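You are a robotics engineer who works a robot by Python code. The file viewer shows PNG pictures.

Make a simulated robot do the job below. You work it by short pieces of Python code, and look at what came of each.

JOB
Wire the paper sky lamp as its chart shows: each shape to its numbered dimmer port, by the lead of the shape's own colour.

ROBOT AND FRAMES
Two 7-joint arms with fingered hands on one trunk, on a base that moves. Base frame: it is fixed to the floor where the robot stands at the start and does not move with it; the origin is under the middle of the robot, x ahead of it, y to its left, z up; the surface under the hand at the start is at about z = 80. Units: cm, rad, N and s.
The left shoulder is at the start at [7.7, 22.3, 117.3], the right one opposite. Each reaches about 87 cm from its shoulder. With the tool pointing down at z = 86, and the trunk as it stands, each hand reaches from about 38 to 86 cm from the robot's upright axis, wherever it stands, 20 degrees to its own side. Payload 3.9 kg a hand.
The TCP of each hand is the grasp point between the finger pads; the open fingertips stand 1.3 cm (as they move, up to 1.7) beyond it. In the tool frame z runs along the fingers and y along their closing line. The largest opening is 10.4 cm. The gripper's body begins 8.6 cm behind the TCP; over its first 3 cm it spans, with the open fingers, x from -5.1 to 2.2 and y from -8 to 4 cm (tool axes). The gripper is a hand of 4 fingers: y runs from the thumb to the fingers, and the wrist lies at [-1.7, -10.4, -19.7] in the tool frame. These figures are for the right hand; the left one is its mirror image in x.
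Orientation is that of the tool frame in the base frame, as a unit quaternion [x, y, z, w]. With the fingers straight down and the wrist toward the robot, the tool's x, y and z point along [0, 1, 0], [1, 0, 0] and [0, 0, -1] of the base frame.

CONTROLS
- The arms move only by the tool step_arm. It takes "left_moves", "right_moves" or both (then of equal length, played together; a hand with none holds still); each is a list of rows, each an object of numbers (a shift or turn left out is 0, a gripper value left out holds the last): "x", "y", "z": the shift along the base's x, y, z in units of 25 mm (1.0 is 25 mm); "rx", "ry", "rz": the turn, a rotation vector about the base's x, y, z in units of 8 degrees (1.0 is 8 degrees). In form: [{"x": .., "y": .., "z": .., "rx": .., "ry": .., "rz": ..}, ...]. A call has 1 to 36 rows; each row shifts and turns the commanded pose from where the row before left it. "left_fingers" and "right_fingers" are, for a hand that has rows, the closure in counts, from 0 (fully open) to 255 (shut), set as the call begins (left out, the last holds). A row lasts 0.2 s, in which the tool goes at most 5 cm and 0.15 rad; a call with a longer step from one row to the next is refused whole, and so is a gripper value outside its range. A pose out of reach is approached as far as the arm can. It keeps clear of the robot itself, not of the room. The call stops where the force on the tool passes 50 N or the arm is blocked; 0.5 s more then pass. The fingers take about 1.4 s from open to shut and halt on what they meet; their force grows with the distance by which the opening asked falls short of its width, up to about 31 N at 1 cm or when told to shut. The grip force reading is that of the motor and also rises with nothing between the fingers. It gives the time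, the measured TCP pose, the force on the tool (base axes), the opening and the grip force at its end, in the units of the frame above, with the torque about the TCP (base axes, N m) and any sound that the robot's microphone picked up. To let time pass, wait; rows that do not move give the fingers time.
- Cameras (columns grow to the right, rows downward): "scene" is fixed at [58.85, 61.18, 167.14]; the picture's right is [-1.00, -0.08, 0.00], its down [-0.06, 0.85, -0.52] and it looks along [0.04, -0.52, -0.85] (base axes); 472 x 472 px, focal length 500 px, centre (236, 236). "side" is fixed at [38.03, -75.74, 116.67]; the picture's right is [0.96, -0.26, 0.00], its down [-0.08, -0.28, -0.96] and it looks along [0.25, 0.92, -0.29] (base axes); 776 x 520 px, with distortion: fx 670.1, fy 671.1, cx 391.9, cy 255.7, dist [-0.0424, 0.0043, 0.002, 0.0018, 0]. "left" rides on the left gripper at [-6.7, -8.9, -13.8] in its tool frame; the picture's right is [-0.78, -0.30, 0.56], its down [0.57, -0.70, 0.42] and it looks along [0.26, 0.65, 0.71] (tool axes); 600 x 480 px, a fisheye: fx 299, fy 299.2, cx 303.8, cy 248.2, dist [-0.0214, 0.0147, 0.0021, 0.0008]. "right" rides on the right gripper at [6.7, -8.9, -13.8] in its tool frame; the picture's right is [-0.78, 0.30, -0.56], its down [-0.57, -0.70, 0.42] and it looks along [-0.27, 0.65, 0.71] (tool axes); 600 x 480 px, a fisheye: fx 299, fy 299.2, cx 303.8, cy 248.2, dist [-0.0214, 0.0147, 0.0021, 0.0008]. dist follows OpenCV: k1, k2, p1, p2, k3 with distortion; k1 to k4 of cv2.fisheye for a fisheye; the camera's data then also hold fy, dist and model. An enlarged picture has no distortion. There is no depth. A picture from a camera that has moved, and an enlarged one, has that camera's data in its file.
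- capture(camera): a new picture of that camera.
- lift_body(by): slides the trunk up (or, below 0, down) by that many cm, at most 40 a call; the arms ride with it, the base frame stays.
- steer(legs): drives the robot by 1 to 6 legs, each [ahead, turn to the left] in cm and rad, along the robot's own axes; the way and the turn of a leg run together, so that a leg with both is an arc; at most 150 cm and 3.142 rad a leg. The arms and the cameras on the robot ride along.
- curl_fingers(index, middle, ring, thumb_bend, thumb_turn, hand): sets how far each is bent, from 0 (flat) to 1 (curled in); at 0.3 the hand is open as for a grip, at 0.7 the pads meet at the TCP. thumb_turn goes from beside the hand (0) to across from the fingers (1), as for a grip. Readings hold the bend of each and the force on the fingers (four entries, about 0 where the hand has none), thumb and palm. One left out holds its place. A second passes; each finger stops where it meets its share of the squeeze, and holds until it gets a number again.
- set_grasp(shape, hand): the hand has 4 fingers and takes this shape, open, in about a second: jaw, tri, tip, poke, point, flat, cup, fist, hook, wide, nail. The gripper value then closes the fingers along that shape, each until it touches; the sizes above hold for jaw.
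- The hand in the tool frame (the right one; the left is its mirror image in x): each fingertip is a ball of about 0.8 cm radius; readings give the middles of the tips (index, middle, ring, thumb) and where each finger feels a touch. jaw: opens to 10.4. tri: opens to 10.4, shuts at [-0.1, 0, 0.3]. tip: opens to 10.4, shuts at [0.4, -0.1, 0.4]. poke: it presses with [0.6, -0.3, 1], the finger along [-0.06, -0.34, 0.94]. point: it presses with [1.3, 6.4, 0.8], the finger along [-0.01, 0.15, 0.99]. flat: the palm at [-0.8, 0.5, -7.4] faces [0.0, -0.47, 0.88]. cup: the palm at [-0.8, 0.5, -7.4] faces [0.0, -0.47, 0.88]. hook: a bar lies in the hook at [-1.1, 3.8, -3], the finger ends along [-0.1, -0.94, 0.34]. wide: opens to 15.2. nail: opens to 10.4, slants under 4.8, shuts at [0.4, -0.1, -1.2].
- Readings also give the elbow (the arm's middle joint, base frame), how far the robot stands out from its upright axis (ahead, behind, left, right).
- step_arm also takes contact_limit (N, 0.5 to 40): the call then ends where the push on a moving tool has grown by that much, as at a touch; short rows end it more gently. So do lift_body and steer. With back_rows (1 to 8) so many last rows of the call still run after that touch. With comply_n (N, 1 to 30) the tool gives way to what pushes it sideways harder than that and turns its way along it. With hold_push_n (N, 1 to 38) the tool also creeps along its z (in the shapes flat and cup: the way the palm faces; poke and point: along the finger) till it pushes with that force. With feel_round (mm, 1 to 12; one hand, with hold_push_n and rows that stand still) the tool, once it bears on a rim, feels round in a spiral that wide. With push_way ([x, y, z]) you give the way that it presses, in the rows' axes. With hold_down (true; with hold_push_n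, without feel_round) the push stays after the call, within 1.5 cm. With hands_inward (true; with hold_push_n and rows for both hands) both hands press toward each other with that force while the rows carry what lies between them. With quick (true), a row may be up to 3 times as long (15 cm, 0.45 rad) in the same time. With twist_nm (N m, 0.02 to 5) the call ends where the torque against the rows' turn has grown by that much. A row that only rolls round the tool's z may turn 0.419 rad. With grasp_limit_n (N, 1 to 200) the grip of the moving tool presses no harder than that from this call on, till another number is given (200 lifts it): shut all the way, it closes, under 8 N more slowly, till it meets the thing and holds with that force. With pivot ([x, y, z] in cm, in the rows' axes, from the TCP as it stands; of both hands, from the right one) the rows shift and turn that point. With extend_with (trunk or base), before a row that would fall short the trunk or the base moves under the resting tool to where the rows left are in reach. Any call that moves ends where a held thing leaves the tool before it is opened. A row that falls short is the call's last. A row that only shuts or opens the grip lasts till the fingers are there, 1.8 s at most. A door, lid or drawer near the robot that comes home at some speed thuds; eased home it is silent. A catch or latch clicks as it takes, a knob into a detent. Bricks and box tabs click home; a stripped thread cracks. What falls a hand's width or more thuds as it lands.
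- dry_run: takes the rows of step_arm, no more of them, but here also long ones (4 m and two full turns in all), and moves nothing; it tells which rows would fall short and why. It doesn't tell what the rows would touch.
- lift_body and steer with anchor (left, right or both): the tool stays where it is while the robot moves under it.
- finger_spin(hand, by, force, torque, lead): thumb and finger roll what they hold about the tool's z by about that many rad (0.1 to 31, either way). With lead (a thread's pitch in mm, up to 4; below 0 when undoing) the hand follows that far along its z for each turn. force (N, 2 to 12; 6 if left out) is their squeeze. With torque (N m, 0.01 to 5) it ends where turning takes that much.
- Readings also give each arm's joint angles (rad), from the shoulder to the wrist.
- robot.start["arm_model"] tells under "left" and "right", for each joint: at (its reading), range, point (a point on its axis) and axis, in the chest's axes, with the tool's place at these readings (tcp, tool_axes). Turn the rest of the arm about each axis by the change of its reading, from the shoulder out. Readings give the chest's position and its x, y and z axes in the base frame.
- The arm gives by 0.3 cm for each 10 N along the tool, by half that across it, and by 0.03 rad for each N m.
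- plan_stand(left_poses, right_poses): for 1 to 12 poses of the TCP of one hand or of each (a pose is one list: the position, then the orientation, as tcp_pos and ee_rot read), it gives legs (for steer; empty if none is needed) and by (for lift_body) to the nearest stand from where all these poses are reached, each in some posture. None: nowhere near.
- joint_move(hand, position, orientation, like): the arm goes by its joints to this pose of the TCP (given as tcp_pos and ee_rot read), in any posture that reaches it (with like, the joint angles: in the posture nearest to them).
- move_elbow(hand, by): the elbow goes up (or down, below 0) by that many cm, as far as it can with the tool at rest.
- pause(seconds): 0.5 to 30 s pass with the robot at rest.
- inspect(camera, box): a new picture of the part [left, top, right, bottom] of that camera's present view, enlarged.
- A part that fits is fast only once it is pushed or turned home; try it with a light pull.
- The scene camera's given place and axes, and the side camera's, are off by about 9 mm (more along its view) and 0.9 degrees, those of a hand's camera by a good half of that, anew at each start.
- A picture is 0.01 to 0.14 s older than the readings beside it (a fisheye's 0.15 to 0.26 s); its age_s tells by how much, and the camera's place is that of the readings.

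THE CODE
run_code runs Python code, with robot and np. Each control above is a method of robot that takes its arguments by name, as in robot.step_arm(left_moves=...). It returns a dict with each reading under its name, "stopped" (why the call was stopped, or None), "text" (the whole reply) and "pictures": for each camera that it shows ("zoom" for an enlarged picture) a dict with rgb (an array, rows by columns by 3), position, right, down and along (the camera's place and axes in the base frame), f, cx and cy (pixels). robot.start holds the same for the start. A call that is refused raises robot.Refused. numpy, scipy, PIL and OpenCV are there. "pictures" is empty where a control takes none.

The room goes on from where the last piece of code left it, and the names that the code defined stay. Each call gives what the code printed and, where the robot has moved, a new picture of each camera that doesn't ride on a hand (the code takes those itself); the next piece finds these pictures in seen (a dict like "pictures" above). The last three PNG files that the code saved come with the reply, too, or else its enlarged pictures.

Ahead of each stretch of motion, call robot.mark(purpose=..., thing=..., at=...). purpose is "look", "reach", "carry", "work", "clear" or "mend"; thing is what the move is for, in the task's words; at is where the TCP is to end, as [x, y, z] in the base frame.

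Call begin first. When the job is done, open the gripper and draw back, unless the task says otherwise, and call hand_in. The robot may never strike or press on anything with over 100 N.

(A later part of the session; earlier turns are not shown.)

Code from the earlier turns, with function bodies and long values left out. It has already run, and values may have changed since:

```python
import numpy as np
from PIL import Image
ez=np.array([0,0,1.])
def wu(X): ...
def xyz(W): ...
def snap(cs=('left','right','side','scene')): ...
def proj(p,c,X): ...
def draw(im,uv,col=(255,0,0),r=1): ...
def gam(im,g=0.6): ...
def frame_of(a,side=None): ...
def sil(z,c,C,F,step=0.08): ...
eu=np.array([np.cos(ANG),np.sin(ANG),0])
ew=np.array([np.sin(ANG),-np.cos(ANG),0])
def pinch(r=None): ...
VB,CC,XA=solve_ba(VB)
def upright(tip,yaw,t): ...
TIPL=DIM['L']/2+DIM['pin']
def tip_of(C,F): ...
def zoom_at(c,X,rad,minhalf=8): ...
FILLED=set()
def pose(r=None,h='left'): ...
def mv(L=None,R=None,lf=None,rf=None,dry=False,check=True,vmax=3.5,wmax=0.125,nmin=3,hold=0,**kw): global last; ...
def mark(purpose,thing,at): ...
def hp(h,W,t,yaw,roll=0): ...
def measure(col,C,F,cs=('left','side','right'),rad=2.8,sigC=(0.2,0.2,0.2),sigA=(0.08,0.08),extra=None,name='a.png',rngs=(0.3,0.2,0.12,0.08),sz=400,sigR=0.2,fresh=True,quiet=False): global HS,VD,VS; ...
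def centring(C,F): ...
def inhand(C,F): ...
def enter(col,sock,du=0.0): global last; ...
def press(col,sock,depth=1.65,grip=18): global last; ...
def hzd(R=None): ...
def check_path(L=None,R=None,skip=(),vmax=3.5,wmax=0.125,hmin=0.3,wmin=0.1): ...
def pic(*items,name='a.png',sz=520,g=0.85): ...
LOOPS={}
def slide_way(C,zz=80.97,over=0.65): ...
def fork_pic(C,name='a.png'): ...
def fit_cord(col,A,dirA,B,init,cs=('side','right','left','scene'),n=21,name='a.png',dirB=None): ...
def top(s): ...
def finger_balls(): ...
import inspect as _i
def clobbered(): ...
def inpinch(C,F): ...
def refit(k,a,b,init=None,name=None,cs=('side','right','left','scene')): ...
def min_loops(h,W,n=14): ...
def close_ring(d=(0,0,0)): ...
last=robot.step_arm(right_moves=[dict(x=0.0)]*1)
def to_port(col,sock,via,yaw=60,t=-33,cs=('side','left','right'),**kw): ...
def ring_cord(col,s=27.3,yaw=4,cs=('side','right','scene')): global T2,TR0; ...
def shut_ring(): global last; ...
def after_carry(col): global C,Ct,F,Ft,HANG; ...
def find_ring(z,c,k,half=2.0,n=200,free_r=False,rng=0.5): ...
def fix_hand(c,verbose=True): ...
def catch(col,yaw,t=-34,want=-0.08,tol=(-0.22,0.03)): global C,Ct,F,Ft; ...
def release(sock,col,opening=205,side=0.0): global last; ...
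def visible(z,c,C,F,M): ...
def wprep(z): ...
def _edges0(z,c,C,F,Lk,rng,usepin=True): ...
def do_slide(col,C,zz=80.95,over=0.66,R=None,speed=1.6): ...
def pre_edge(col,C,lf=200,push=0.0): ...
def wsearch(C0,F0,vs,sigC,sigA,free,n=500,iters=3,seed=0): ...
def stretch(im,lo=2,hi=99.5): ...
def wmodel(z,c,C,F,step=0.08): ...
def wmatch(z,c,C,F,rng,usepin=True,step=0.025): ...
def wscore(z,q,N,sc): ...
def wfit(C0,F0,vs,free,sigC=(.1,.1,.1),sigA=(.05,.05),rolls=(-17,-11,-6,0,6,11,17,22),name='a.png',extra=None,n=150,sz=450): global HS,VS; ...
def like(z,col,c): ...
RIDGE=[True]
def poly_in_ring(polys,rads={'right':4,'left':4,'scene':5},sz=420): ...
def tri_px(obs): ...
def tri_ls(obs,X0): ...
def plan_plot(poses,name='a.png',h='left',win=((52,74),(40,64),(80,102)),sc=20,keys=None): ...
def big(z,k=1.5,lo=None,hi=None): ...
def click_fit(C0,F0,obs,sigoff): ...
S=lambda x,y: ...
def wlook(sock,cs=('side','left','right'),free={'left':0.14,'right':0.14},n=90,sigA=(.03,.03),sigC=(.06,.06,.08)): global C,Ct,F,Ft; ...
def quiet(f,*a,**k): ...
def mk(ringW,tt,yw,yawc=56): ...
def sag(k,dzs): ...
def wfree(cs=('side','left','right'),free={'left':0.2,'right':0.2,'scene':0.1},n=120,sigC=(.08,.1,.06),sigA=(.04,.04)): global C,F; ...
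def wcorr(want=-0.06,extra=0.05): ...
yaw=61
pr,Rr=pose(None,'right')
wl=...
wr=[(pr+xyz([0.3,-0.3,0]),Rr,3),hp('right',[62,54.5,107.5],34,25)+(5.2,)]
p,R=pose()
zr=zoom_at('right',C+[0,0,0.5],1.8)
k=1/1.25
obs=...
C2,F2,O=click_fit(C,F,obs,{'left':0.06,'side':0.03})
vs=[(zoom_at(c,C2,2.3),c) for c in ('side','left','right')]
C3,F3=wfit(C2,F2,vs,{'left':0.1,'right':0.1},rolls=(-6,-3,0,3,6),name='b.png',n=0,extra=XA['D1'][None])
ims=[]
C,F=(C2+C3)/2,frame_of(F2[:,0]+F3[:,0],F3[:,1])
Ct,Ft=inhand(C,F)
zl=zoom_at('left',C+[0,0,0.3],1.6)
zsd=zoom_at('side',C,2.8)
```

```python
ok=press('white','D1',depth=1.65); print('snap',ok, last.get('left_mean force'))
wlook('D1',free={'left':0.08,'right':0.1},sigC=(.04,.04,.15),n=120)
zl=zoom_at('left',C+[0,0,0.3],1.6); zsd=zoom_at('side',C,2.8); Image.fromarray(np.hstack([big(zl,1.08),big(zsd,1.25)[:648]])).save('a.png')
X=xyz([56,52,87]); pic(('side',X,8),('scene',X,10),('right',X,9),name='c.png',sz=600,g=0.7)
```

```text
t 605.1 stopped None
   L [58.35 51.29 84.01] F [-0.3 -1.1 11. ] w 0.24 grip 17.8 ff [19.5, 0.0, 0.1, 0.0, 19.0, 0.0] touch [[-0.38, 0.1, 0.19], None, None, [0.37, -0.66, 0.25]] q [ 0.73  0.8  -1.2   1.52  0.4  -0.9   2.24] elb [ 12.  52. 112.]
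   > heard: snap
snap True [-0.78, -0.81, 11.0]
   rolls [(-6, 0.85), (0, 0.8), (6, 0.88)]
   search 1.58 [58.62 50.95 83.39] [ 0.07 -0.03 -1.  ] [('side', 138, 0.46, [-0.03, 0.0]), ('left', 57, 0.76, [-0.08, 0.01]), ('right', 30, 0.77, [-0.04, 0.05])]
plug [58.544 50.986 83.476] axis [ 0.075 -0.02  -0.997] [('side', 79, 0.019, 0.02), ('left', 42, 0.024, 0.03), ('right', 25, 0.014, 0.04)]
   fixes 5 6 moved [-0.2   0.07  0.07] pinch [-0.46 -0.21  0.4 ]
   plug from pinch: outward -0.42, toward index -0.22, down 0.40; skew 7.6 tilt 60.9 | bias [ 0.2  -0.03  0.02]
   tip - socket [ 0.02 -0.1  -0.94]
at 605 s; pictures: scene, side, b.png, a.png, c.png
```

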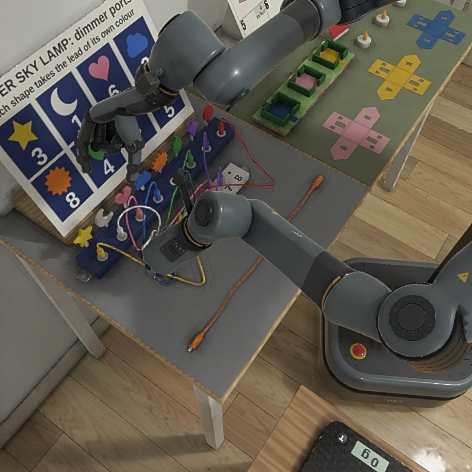

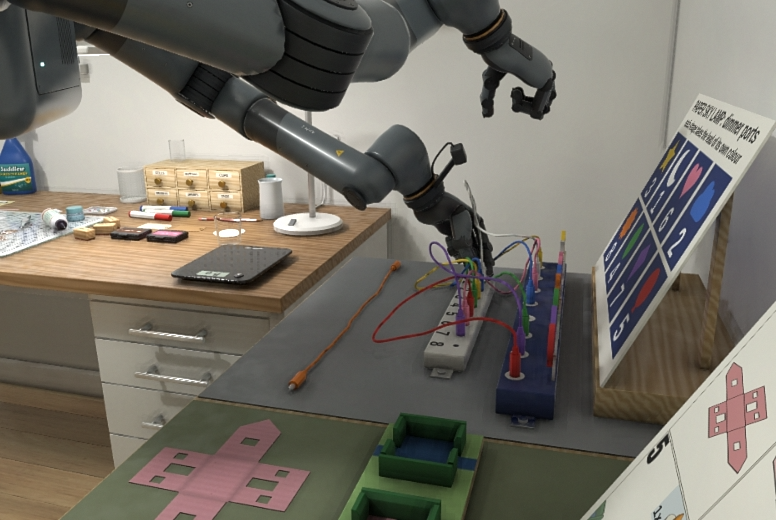

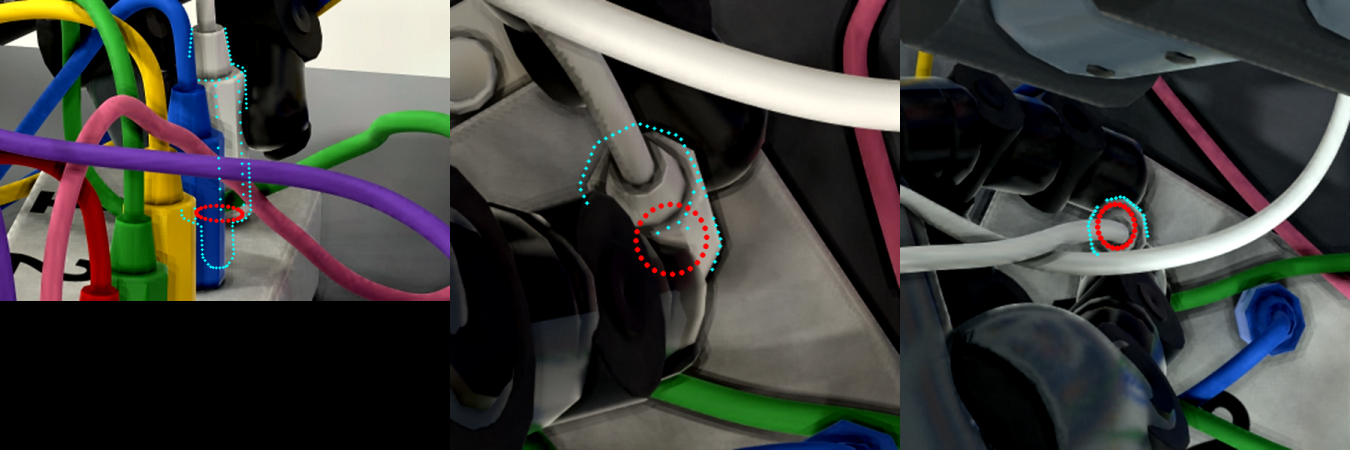

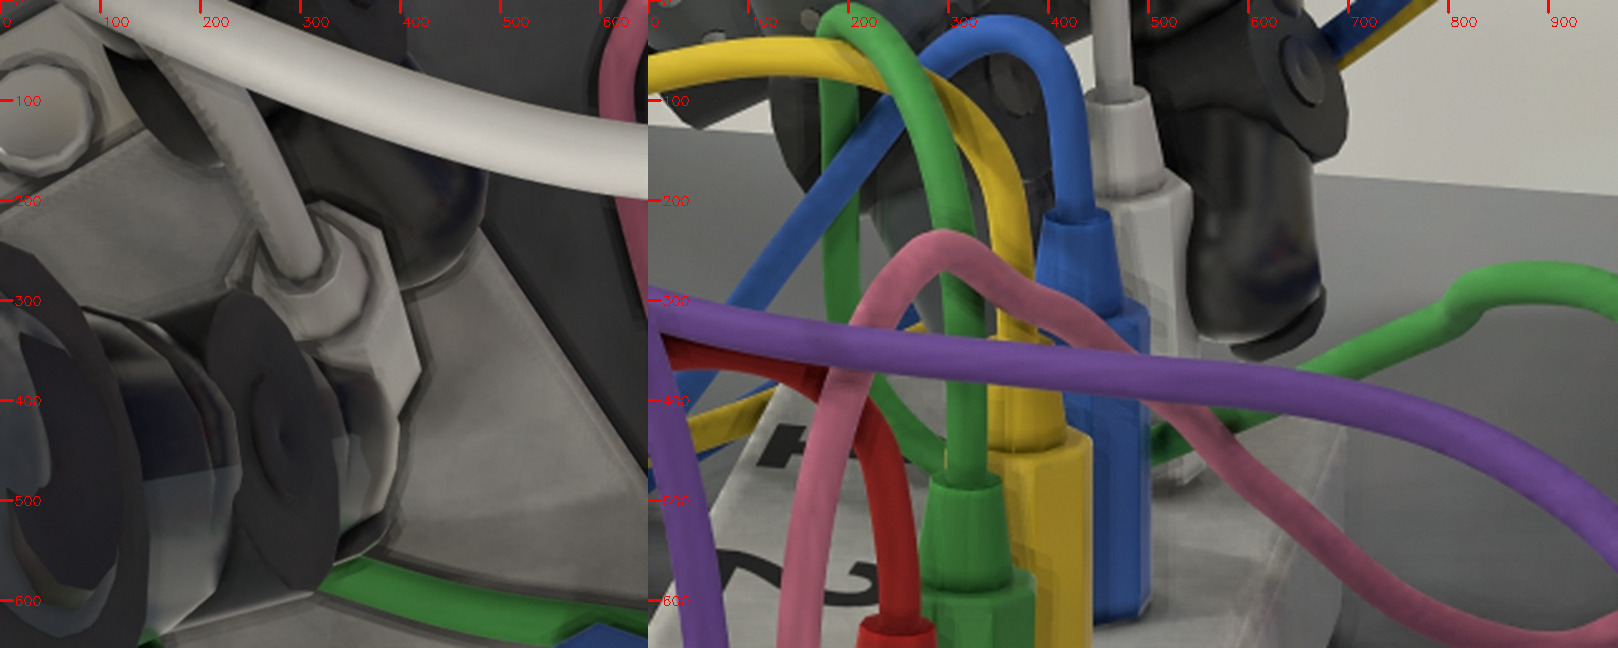

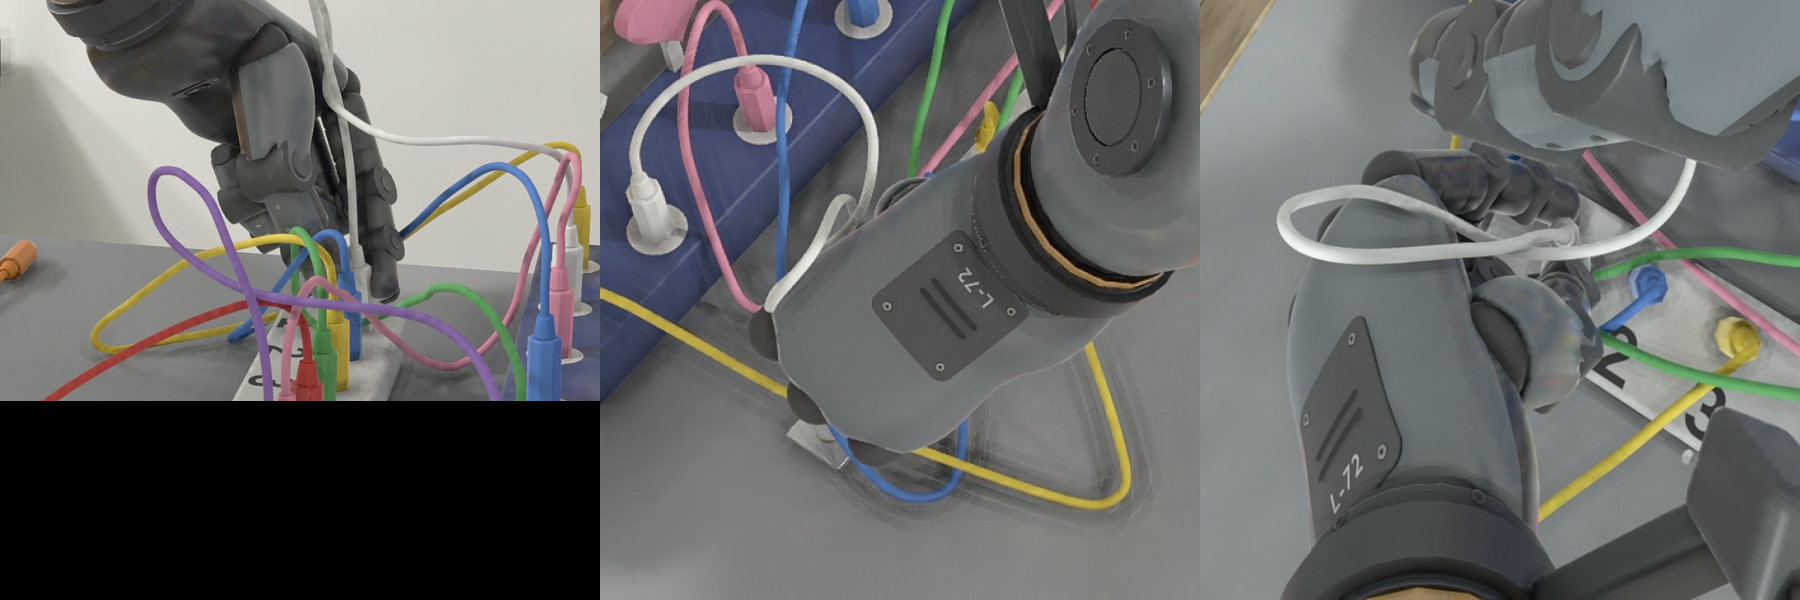

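```python
FILLED.add('D1')
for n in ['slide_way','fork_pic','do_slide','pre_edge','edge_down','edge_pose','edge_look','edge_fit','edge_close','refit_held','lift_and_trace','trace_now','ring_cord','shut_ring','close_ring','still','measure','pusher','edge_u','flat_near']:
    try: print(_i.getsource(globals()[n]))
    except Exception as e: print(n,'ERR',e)
```

```text
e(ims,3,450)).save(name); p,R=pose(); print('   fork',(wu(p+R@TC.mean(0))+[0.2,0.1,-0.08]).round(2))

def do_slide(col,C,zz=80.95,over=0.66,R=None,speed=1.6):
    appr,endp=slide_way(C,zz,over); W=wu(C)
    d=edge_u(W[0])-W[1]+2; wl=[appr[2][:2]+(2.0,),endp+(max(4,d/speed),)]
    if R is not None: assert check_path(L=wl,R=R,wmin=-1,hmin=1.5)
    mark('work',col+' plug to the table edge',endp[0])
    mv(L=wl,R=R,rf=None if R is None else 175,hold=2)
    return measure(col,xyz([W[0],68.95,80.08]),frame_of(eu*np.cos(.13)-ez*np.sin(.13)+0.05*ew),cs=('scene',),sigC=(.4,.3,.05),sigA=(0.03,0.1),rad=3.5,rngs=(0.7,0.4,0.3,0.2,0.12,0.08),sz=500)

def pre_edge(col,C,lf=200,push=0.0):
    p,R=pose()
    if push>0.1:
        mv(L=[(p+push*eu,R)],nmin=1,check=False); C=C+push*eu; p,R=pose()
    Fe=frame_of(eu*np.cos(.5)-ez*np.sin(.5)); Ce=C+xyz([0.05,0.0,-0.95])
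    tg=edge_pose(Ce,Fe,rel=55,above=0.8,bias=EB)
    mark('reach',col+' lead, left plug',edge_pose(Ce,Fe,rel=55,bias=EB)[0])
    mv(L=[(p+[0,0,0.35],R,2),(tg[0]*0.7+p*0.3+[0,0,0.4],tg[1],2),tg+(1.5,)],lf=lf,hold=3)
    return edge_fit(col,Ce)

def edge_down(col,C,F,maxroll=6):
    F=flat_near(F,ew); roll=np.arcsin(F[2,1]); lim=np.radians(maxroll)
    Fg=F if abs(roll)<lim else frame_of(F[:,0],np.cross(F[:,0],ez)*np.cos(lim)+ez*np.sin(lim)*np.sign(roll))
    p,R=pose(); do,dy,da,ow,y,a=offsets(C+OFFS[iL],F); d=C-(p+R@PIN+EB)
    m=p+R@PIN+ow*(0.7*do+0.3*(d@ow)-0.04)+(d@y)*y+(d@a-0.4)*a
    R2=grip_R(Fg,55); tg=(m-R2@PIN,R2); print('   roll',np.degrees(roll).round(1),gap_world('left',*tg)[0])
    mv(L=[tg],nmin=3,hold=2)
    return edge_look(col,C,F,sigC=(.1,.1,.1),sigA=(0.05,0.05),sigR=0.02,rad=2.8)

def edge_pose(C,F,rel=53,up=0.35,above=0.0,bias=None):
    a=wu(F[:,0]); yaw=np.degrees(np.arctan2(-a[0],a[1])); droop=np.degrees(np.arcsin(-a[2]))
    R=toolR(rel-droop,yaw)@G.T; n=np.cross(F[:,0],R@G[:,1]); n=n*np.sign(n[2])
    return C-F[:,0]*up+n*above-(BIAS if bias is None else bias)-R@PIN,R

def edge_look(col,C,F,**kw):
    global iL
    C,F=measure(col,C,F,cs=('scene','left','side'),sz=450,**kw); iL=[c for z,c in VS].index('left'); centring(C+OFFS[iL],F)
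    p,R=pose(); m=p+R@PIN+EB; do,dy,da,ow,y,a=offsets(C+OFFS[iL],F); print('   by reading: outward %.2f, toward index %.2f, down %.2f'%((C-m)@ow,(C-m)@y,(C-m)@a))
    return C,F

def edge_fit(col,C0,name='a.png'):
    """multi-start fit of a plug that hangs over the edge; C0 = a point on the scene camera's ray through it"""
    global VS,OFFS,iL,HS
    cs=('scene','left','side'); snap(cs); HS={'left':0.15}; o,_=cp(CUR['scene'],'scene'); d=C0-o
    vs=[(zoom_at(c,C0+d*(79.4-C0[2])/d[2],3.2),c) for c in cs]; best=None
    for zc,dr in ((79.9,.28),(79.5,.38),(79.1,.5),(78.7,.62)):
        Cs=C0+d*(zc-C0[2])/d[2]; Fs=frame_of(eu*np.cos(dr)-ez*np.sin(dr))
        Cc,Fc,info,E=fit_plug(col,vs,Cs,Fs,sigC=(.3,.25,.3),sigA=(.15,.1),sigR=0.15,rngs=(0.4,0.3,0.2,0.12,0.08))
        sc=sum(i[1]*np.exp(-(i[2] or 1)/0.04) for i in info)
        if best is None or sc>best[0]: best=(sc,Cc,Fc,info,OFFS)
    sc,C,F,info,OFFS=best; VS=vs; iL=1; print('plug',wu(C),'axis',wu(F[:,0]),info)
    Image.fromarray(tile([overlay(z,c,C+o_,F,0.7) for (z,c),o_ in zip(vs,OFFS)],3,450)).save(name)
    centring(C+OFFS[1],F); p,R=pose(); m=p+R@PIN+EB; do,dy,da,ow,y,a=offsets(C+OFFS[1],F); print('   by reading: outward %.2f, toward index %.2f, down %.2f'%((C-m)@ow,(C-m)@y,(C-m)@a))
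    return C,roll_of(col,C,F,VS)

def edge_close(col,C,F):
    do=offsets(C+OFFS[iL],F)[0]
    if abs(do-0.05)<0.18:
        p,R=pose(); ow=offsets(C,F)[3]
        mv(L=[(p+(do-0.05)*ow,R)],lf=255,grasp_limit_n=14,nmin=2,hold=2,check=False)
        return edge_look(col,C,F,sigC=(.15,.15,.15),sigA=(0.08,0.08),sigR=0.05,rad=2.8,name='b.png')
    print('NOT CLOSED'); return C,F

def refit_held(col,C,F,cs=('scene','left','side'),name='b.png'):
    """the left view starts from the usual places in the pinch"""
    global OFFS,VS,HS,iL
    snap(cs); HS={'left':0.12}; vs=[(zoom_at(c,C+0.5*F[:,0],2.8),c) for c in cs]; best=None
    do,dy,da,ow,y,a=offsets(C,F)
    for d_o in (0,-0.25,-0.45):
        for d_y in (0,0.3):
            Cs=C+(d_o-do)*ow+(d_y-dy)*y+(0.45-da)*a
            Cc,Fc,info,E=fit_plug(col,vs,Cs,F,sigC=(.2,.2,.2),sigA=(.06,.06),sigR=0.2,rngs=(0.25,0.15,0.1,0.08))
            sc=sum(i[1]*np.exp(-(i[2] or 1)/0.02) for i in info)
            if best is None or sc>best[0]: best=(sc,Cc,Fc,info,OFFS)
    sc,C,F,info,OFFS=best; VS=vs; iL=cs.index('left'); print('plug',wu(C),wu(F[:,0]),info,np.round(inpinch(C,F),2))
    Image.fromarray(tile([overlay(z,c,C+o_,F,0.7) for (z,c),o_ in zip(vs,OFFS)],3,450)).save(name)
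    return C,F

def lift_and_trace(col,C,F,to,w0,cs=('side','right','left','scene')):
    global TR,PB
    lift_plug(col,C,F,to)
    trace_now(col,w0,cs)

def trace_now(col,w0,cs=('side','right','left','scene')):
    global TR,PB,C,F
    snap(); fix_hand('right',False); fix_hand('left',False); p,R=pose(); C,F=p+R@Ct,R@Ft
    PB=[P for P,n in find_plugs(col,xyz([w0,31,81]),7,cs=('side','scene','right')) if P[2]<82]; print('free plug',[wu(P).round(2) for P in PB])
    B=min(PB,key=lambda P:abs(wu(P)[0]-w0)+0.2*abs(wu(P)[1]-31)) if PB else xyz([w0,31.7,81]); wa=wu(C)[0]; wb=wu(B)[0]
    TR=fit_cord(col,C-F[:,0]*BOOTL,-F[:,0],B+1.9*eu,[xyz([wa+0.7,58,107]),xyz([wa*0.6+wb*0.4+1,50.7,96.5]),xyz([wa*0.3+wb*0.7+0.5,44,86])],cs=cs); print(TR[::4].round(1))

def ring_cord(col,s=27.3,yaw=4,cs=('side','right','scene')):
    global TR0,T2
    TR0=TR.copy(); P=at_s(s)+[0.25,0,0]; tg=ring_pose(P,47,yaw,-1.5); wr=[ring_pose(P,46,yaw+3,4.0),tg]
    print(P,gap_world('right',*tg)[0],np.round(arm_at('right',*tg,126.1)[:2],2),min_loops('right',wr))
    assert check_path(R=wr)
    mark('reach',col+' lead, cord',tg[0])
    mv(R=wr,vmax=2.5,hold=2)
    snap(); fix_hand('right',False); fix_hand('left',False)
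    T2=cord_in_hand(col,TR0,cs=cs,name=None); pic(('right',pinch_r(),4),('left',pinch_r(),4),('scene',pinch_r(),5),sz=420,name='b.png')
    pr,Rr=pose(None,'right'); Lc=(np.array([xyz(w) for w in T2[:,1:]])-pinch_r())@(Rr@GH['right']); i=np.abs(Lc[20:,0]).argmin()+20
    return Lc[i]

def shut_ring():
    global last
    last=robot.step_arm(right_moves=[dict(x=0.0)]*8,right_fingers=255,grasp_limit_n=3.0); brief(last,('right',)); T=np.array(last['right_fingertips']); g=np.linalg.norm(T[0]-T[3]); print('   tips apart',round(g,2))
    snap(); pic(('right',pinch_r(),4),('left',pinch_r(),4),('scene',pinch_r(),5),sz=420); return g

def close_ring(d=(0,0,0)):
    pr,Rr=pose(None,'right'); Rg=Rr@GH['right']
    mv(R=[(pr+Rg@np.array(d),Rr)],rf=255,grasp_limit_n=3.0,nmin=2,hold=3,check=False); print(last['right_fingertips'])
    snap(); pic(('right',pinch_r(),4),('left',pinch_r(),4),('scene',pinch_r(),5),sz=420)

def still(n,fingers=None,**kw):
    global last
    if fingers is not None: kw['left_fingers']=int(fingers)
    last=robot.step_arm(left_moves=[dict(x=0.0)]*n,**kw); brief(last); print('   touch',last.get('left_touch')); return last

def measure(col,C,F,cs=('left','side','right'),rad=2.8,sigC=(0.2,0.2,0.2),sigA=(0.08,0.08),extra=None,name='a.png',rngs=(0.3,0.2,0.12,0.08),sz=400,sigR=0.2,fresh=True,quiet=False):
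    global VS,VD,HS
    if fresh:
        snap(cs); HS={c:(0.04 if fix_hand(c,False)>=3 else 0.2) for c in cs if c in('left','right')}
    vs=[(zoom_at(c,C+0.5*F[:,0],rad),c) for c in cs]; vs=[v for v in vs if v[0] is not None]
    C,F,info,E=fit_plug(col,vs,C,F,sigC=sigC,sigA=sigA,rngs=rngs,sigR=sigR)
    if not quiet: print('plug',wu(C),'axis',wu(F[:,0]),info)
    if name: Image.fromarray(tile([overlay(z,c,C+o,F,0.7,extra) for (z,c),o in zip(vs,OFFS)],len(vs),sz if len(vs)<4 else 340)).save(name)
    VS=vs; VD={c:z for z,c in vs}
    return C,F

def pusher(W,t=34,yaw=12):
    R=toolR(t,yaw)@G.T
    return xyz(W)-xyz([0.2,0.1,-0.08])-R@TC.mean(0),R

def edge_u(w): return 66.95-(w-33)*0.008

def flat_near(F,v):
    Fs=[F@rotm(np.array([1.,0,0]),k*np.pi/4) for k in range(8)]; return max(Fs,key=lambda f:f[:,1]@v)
at 605 s; pictures: none, as the robot has not moved
```

```python
Cx,Fx=measure('orange',XA['orangeA'],frame_of(eu),cs=('side','scene'),sigC=(.3,.3,.02),sigA=(0.02,0.1))
print(wu(XA['orangeA']),wu(XA['orangeB']) if 'orangeB' in XA else None)
appr,endp=slide_way(Cx)
for a in appr: print(wu(a[0]).round(1))
print(wu(endp[0]).round(1))
```

```text
plug [41.832 61.458 80.485] axis [ 0.023  1.    -0.005] [('side', 69, 0.009, 0.01), ('scene', 127, 0.007, 0.0)]
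[42.178 61.446 80.49 ] [41.952 16.913 80.49 ]
[41.7 57.2 83.6]
[41.7 58.2 81.9]
[41.7 58.9 81.6]
[41.7 66.3 81.6]
at 605 s; pictures: a.png
```

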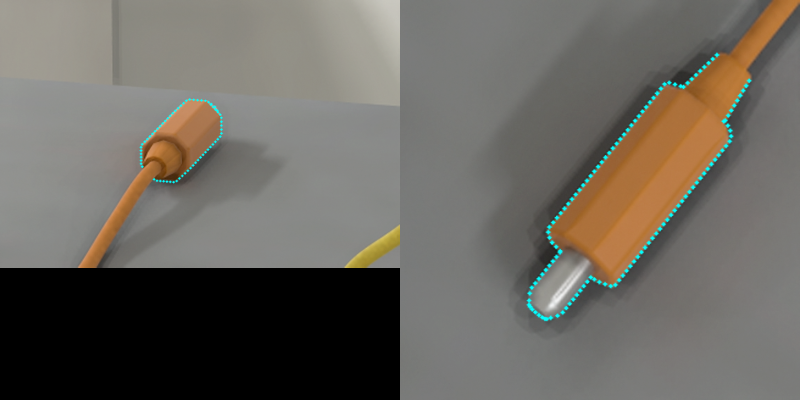

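```python
release('D1','white',opening=208,side=0.1)
p,R=pose(); m=wu(pinch()); h_=hzd()
wl=[(p-1.2*h_+[0,0,1.7],R),(p-3.8*h_+[0,0,4.8],R),hp('left',m+wu(-7.2*h_)+[0,0,7.0],-26,55)]
assert check_path(L=wl,skip=('D1',))
mark('clear','white plug in dimmer port 1',wl[-1][0])
mv(L=wl,vmax=2.2,contact_limit=2.5)
snap(); X=xyz([55,52,90]); pic(('side',X,13),('scene',X,14),('right',X,12),name='a.png',sz=600,g=0.7)
```

```text
t 606.2 stopped None
   L [58.13 51.4  84.19] F [ 0.2 -0.8  0.2] w 2.06 grip 8.4 ff [0.0, 0.1, 0.1, 0.1, 0.0, 0.0] touch None q [ 0.73  0.8  -1.2   1.53  0.41 -0.92  2.23] elb [ 12.  52. 112.]
   gaps: hands (6.0, 'cam', 'thumb1', 5) {'left': (1.12, 'D2', 'thumb3', 0)} of 12
t 610.9 stopped None
   L [51.96 54.93 91.35] F [-0.9  0.  -0.4] w 1.97 grip 0.2 ff [0.0, 0.1, 0.0, 0.0, 0.1, 0.1] touch None q [ 0.7   1.12 -1.16  1.88  0.41 -1.    2.12] elb [  6.  56. 117.]
at 611 s; pictures: scene, side, a.png
```

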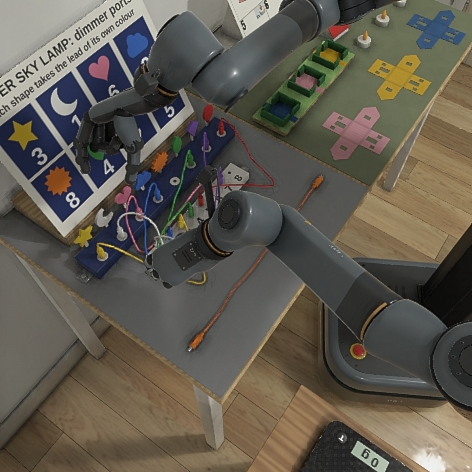

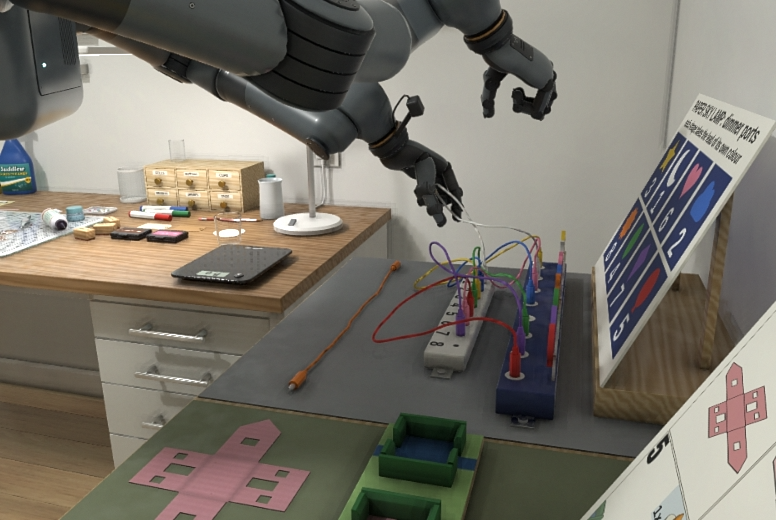

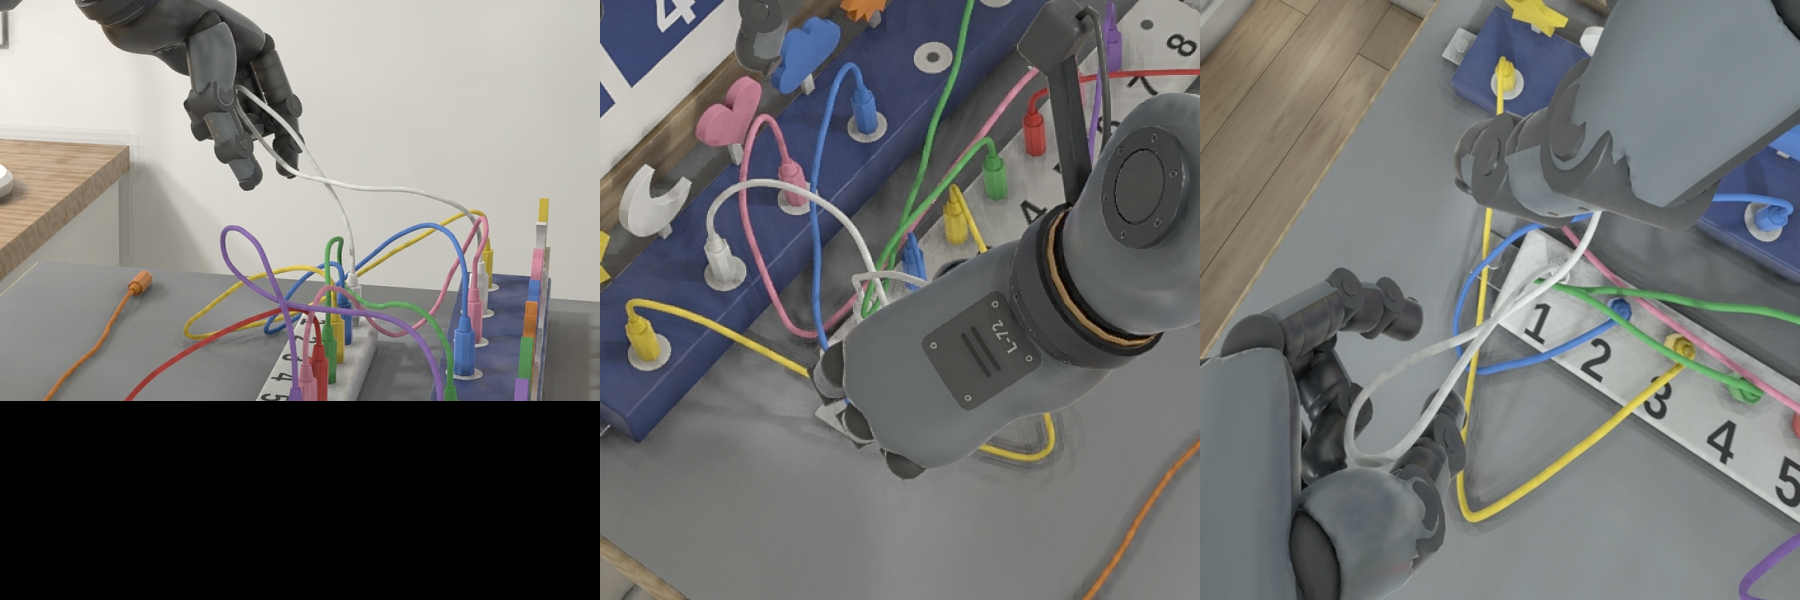

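```python
print(fix_hand('left',False),fix_hand('right',False))
refit('yellow','D3','L1',init=[[56.5,45.5,88],[53,47.5,86.5],[50,50,84],[49,52.5,82],[52,54,82.5],[56,55.5,84],[60,56.7,86.3],[64,58,88.3]],name='a.png')
appr,endp=slide_way(Cx-0.06*ew)
wl=[hp('left',[46.8,56.5,91],-17,48),hp('left',[42.6,56,88],6,30),appr[0]]
print(min_loops('left',wl)); assert check_path(L=wl)
mark('reach','orange lead, left plug',appr[-1][0])
mv(L=wl)
snap(); X=xyz([50,54,86]); pic(('side',X,13),('scene',X,14),('right',X,12),name='b.png',sz=600,g=0.7)
```

```text
5 6
yellow [[58.7, 44.1, 85.6], [56.3, 45.5, 87.7], [53.1, 47.2, 86.2], [50.3, 48.6, 83.8], [47.9, 50.3, 81.2], [50.1, 52.4, 82.9], [53.4, 53.2, 84.7], [57.1, 54.9, 84.4], [60.5, 56.2, 85.7], [63.7, 57.5, 87.6], [66.8, 58.8, 86.5]]
(3.7, 'blue', 'thumb3', 11, 0)
   gaps: hands (8.3, 'cam', 'thumb1', 0) {'left': (2.2, 'table', 'thumb3', 25)} of 26
t 613.9 stopped None
   L [41.51 57.07 83.68] F [-0.4  0.7  0.3] w 1.97 grip 0.1 ff [0.0, 0.0, 0.0, 0.0, 0.0, 0.0] touch None q [ 0.74  1.12 -1.57  1.87 -0.15 -1.2   1.46] elb [  5.  56. 117.]
at 614 s; pictures: scene, side, a.png, b.png
```

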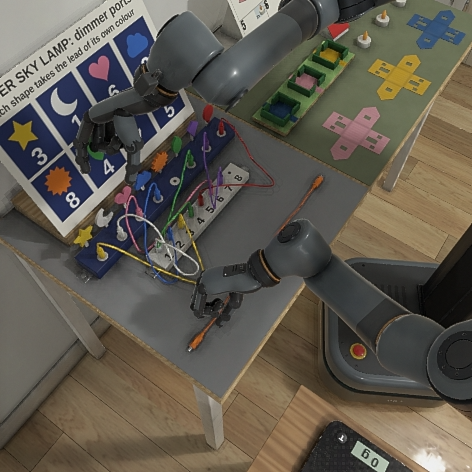

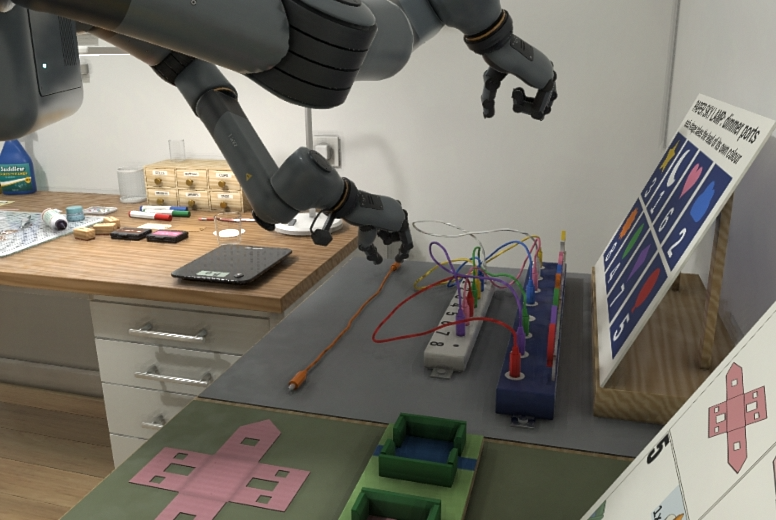

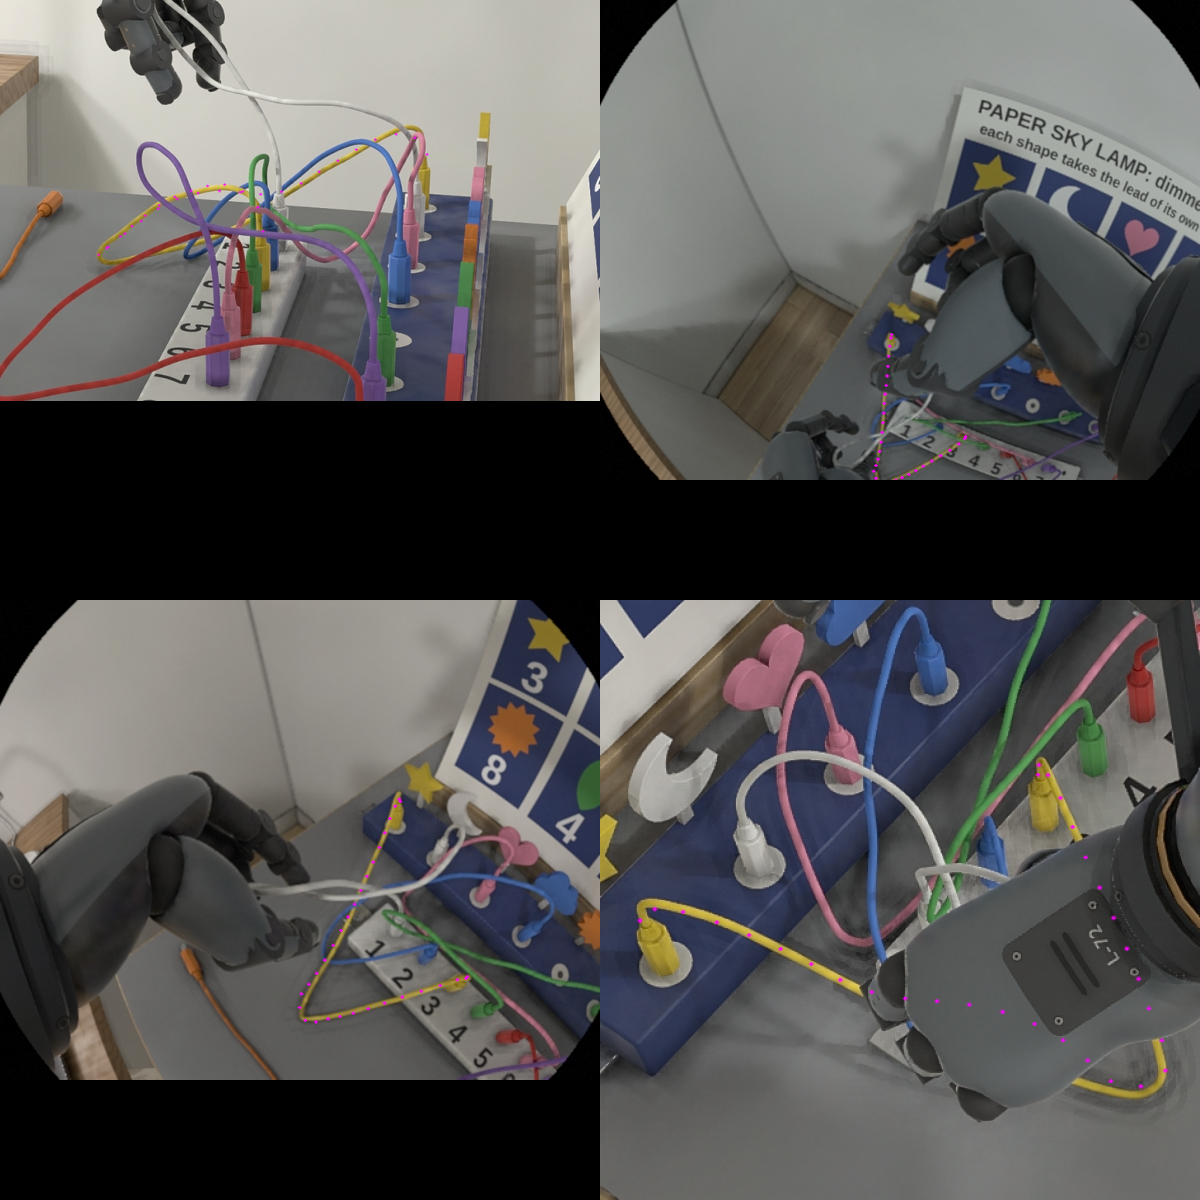

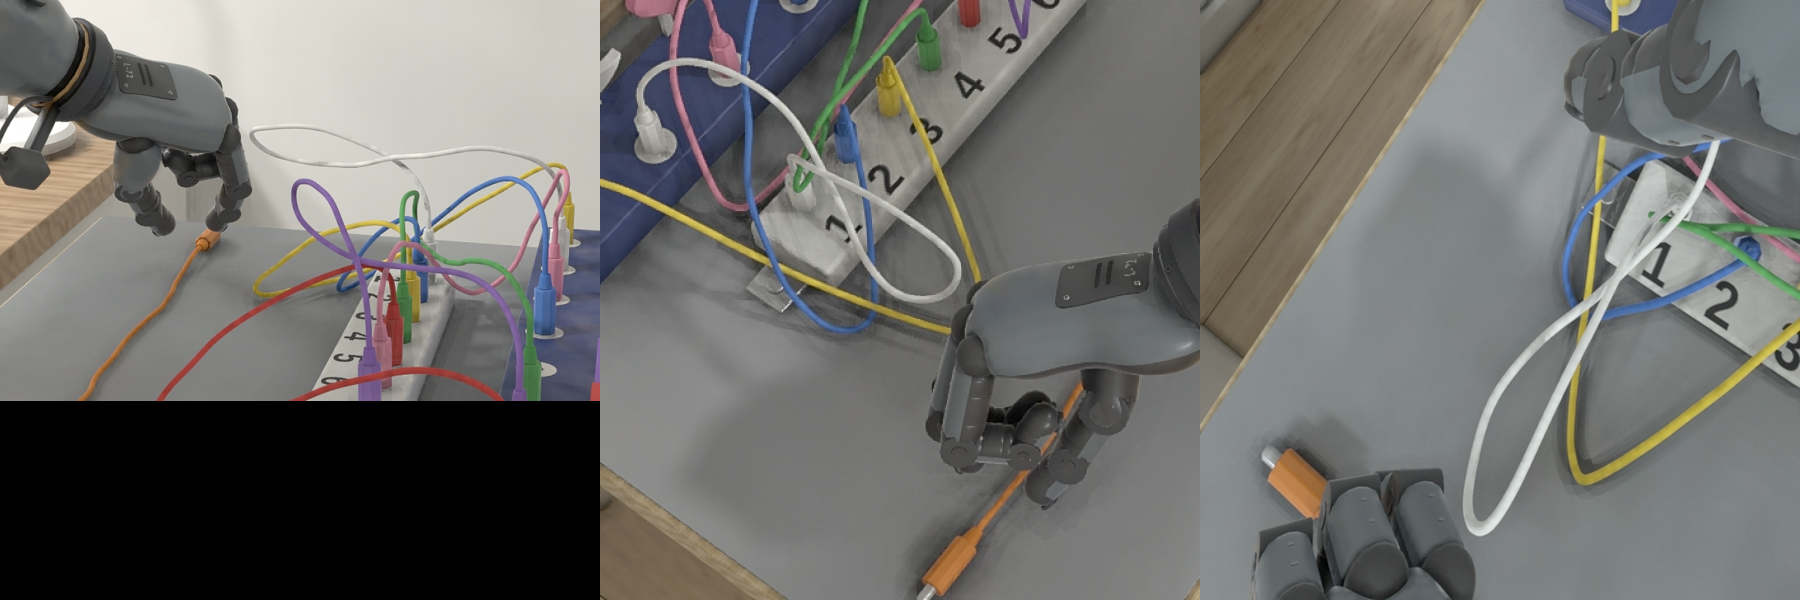

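```python
p,R=pose()
mv(L=[(p*0.8+appr[1][0]*0.2,R,4),appr[1][:2]+(2,)],lf=255,grasp_limit_n=3.0,hold=2); print(last['left_fingertips'])
fork_pic(Cx,'b.png')
fix_hand('right',False); fix_hand('left',False)
RIDGE[0]=True
LOOPS['white']=fit_cord('white',top('D1'),ez,top('L2'),[xyz(w_) for w_ in [[58,51.3,88.5],[55,52,90.7],[51,53,91.5],[47.8,53.7,90.8],[49,55.5,89.5],[53,54.5,89.3],[57.5,51.5,90.5],[62,49.5,91],[65.7,51,89.8]]],cs=('side','right','scene'),name='a.png'); RIDGE[0]=False
print(LOOPS['white'][::5,1:].round(1).tolist())
```

```text
t 617.2 stopped None
   L [41.51 58.2  81.92] F [ 0.1  0.  -0.2] w 0.02 grip 3.3 ff [0.1, 0.0, 0.0, 0.1, 0.1, 0.0] touch None q [ 0.72  1.09 -1.58  1.78 -0.17 -1.17  1.47] elb [  6.  56. 116.]
[[-0.69, 0.1, 0.44], [1.09, -0.37, -4.96], [2.98, -0.71, -5.85], [0.17, -0.79, 0.27]]
   fork [41.68 58.15 81.31]
[[58.7, 51.0, 85.6], [57.4, 51.6, 88.6], [54.7, 52.2, 90.3], [51.6, 52.4, 91.2], [48.3, 52.3, 91.3], [47.1, 54.1, 89.5], [50.1, 54.7, 88.3], [53.1, 53.5, 88.6], [55.8, 51.8, 89.6], [58.7, 50.8, 90.6], [62.0, 50.9, 90.9], [65.0, 51.8, 89.9], [66.6, 52.8, 87.2]]
at 618 s; pictures: scene, side, b.png, a.png
```

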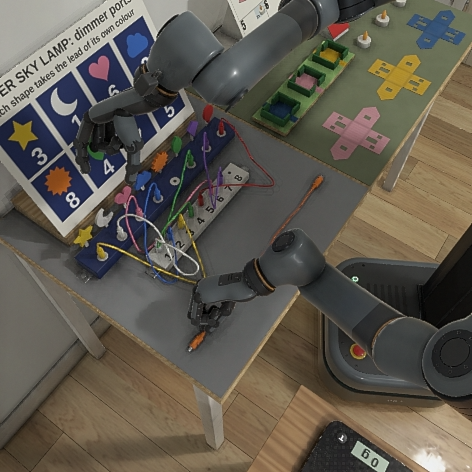

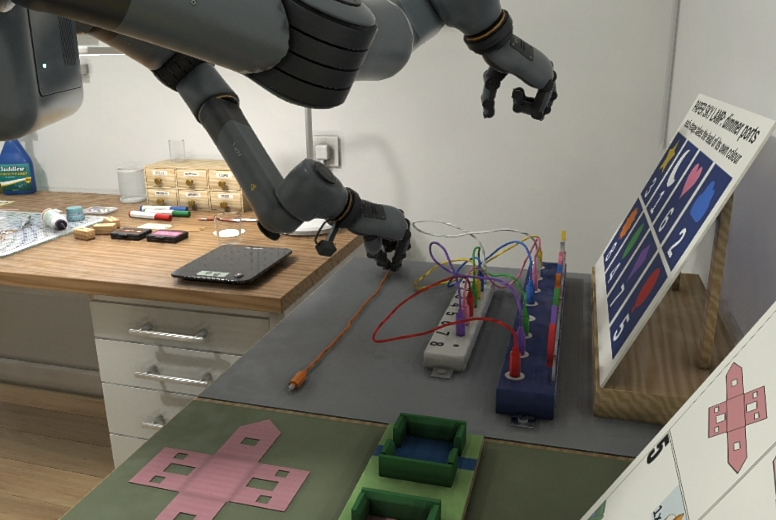

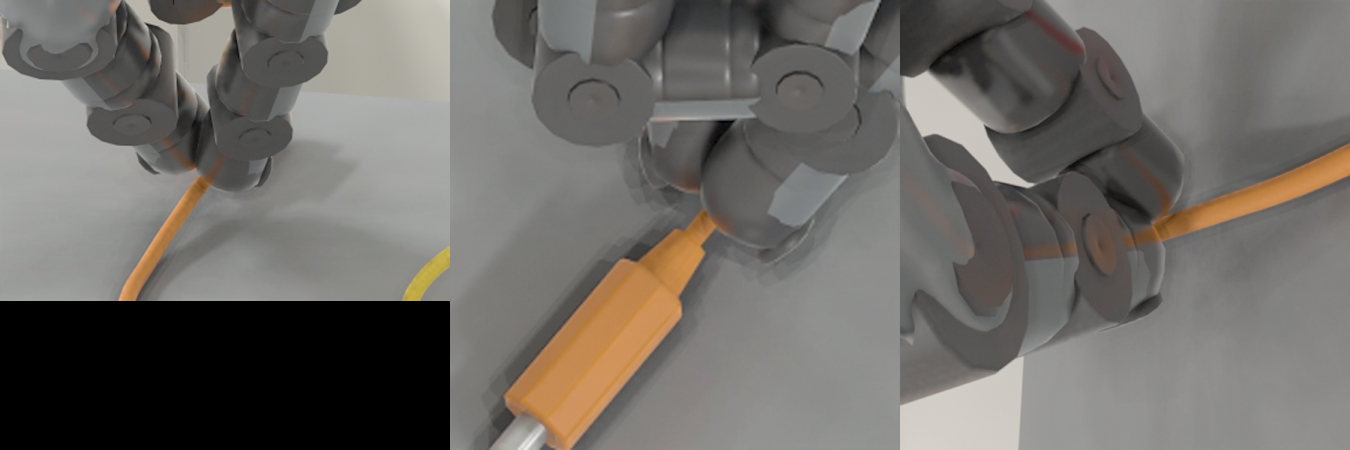

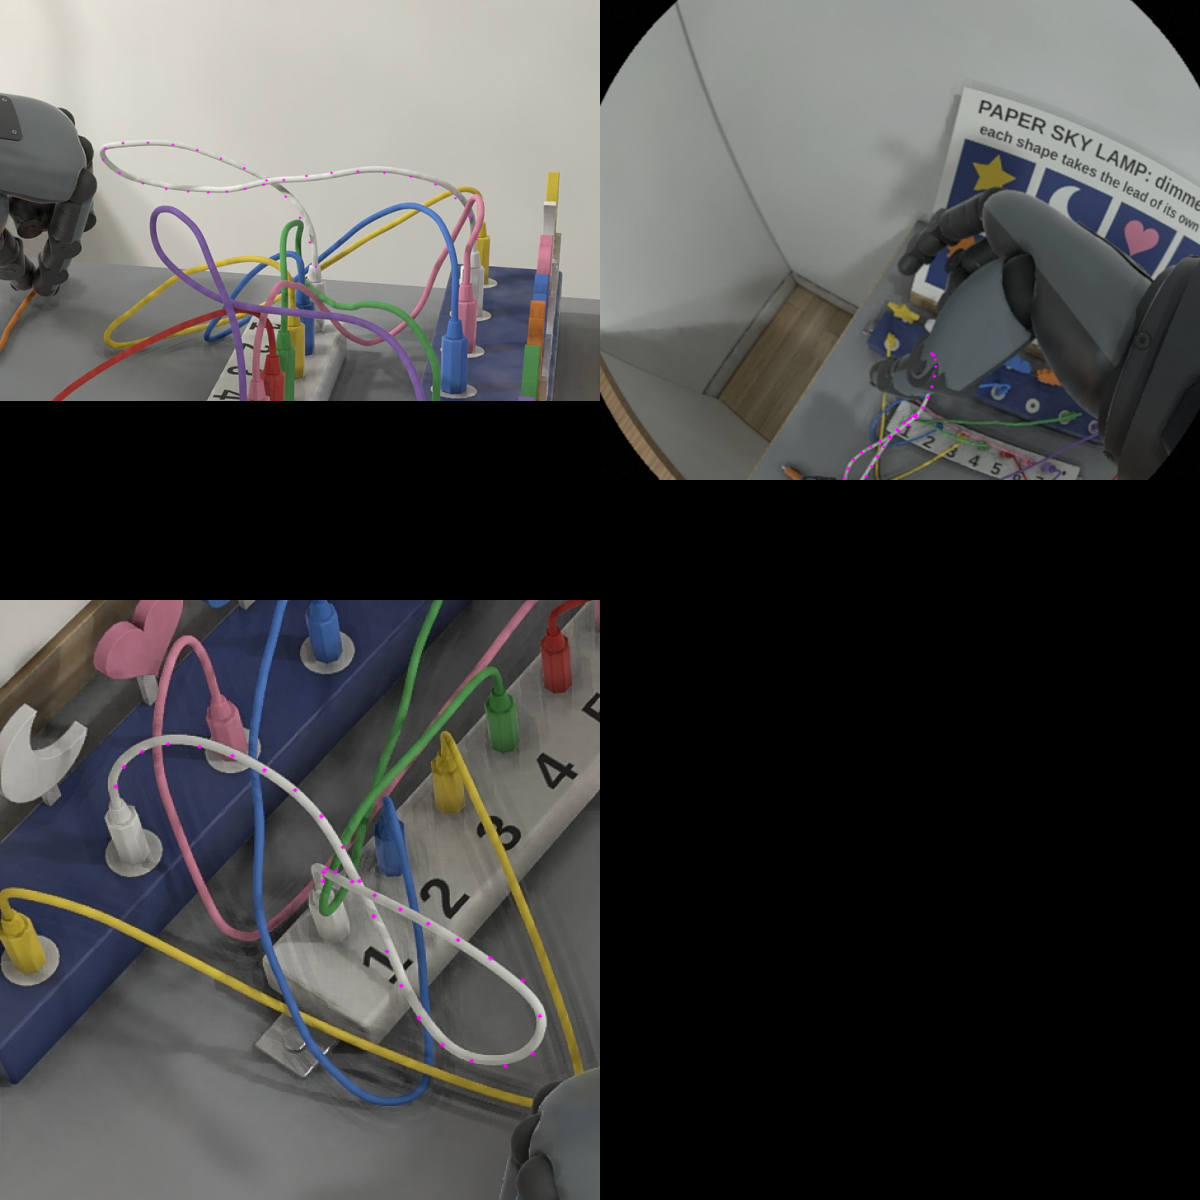

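```python
wr=[hp('right',[53,42,106.5],38,20),hp('right',[45,36.5,102],42,15),hp('right',[42,37,97.5],44,12)]
print(min_loops('right',wr))
C,F=do_slide('orange',Cx-0.03*ew,over=0.32,R=wr)
```

```text
(10.2, 'purple', 'index2', 13, 13)
   gaps: hands (12.2, 'wrist', 'thumb3', 22) {'left': (0.15, 'table', 'thumb3', 9), 'right': (16.58, 'table', 'ring1', 23)} of 24
t 621.2 stopped None
   L [41.81 66.71 81.62] F [-0.  -0.2  0.5] w 0.02 grip 2.8 ff [0.0, 0.0, 0.0, 0.0, 0.0, 0.0] touch None q [ 0.74  1.14 -1.56  1.6  -0.16 -0.94  1.49] elb [  5.  56. 117.]
   R [42.04 36.8  97.63] F [-0.4  0.2 -0.3] w 3.29 grip 0.1 ff [0.1, 0.0, 0.0, 0.0, 0.0, 0.0] touch None q [ 0.51  0.43 -1.25  2.12 -0.17 -1.5   2.35] elb [ 44. -10. 103.]
   off right [0.022 0.281 0.02 ]
plug [41.542 69.572 79.999] axis [-0.027  0.992 -0.125] [('scene', 104, 0.002, 0.0)]
at 621 s; pictures: scene, side, a.png
```

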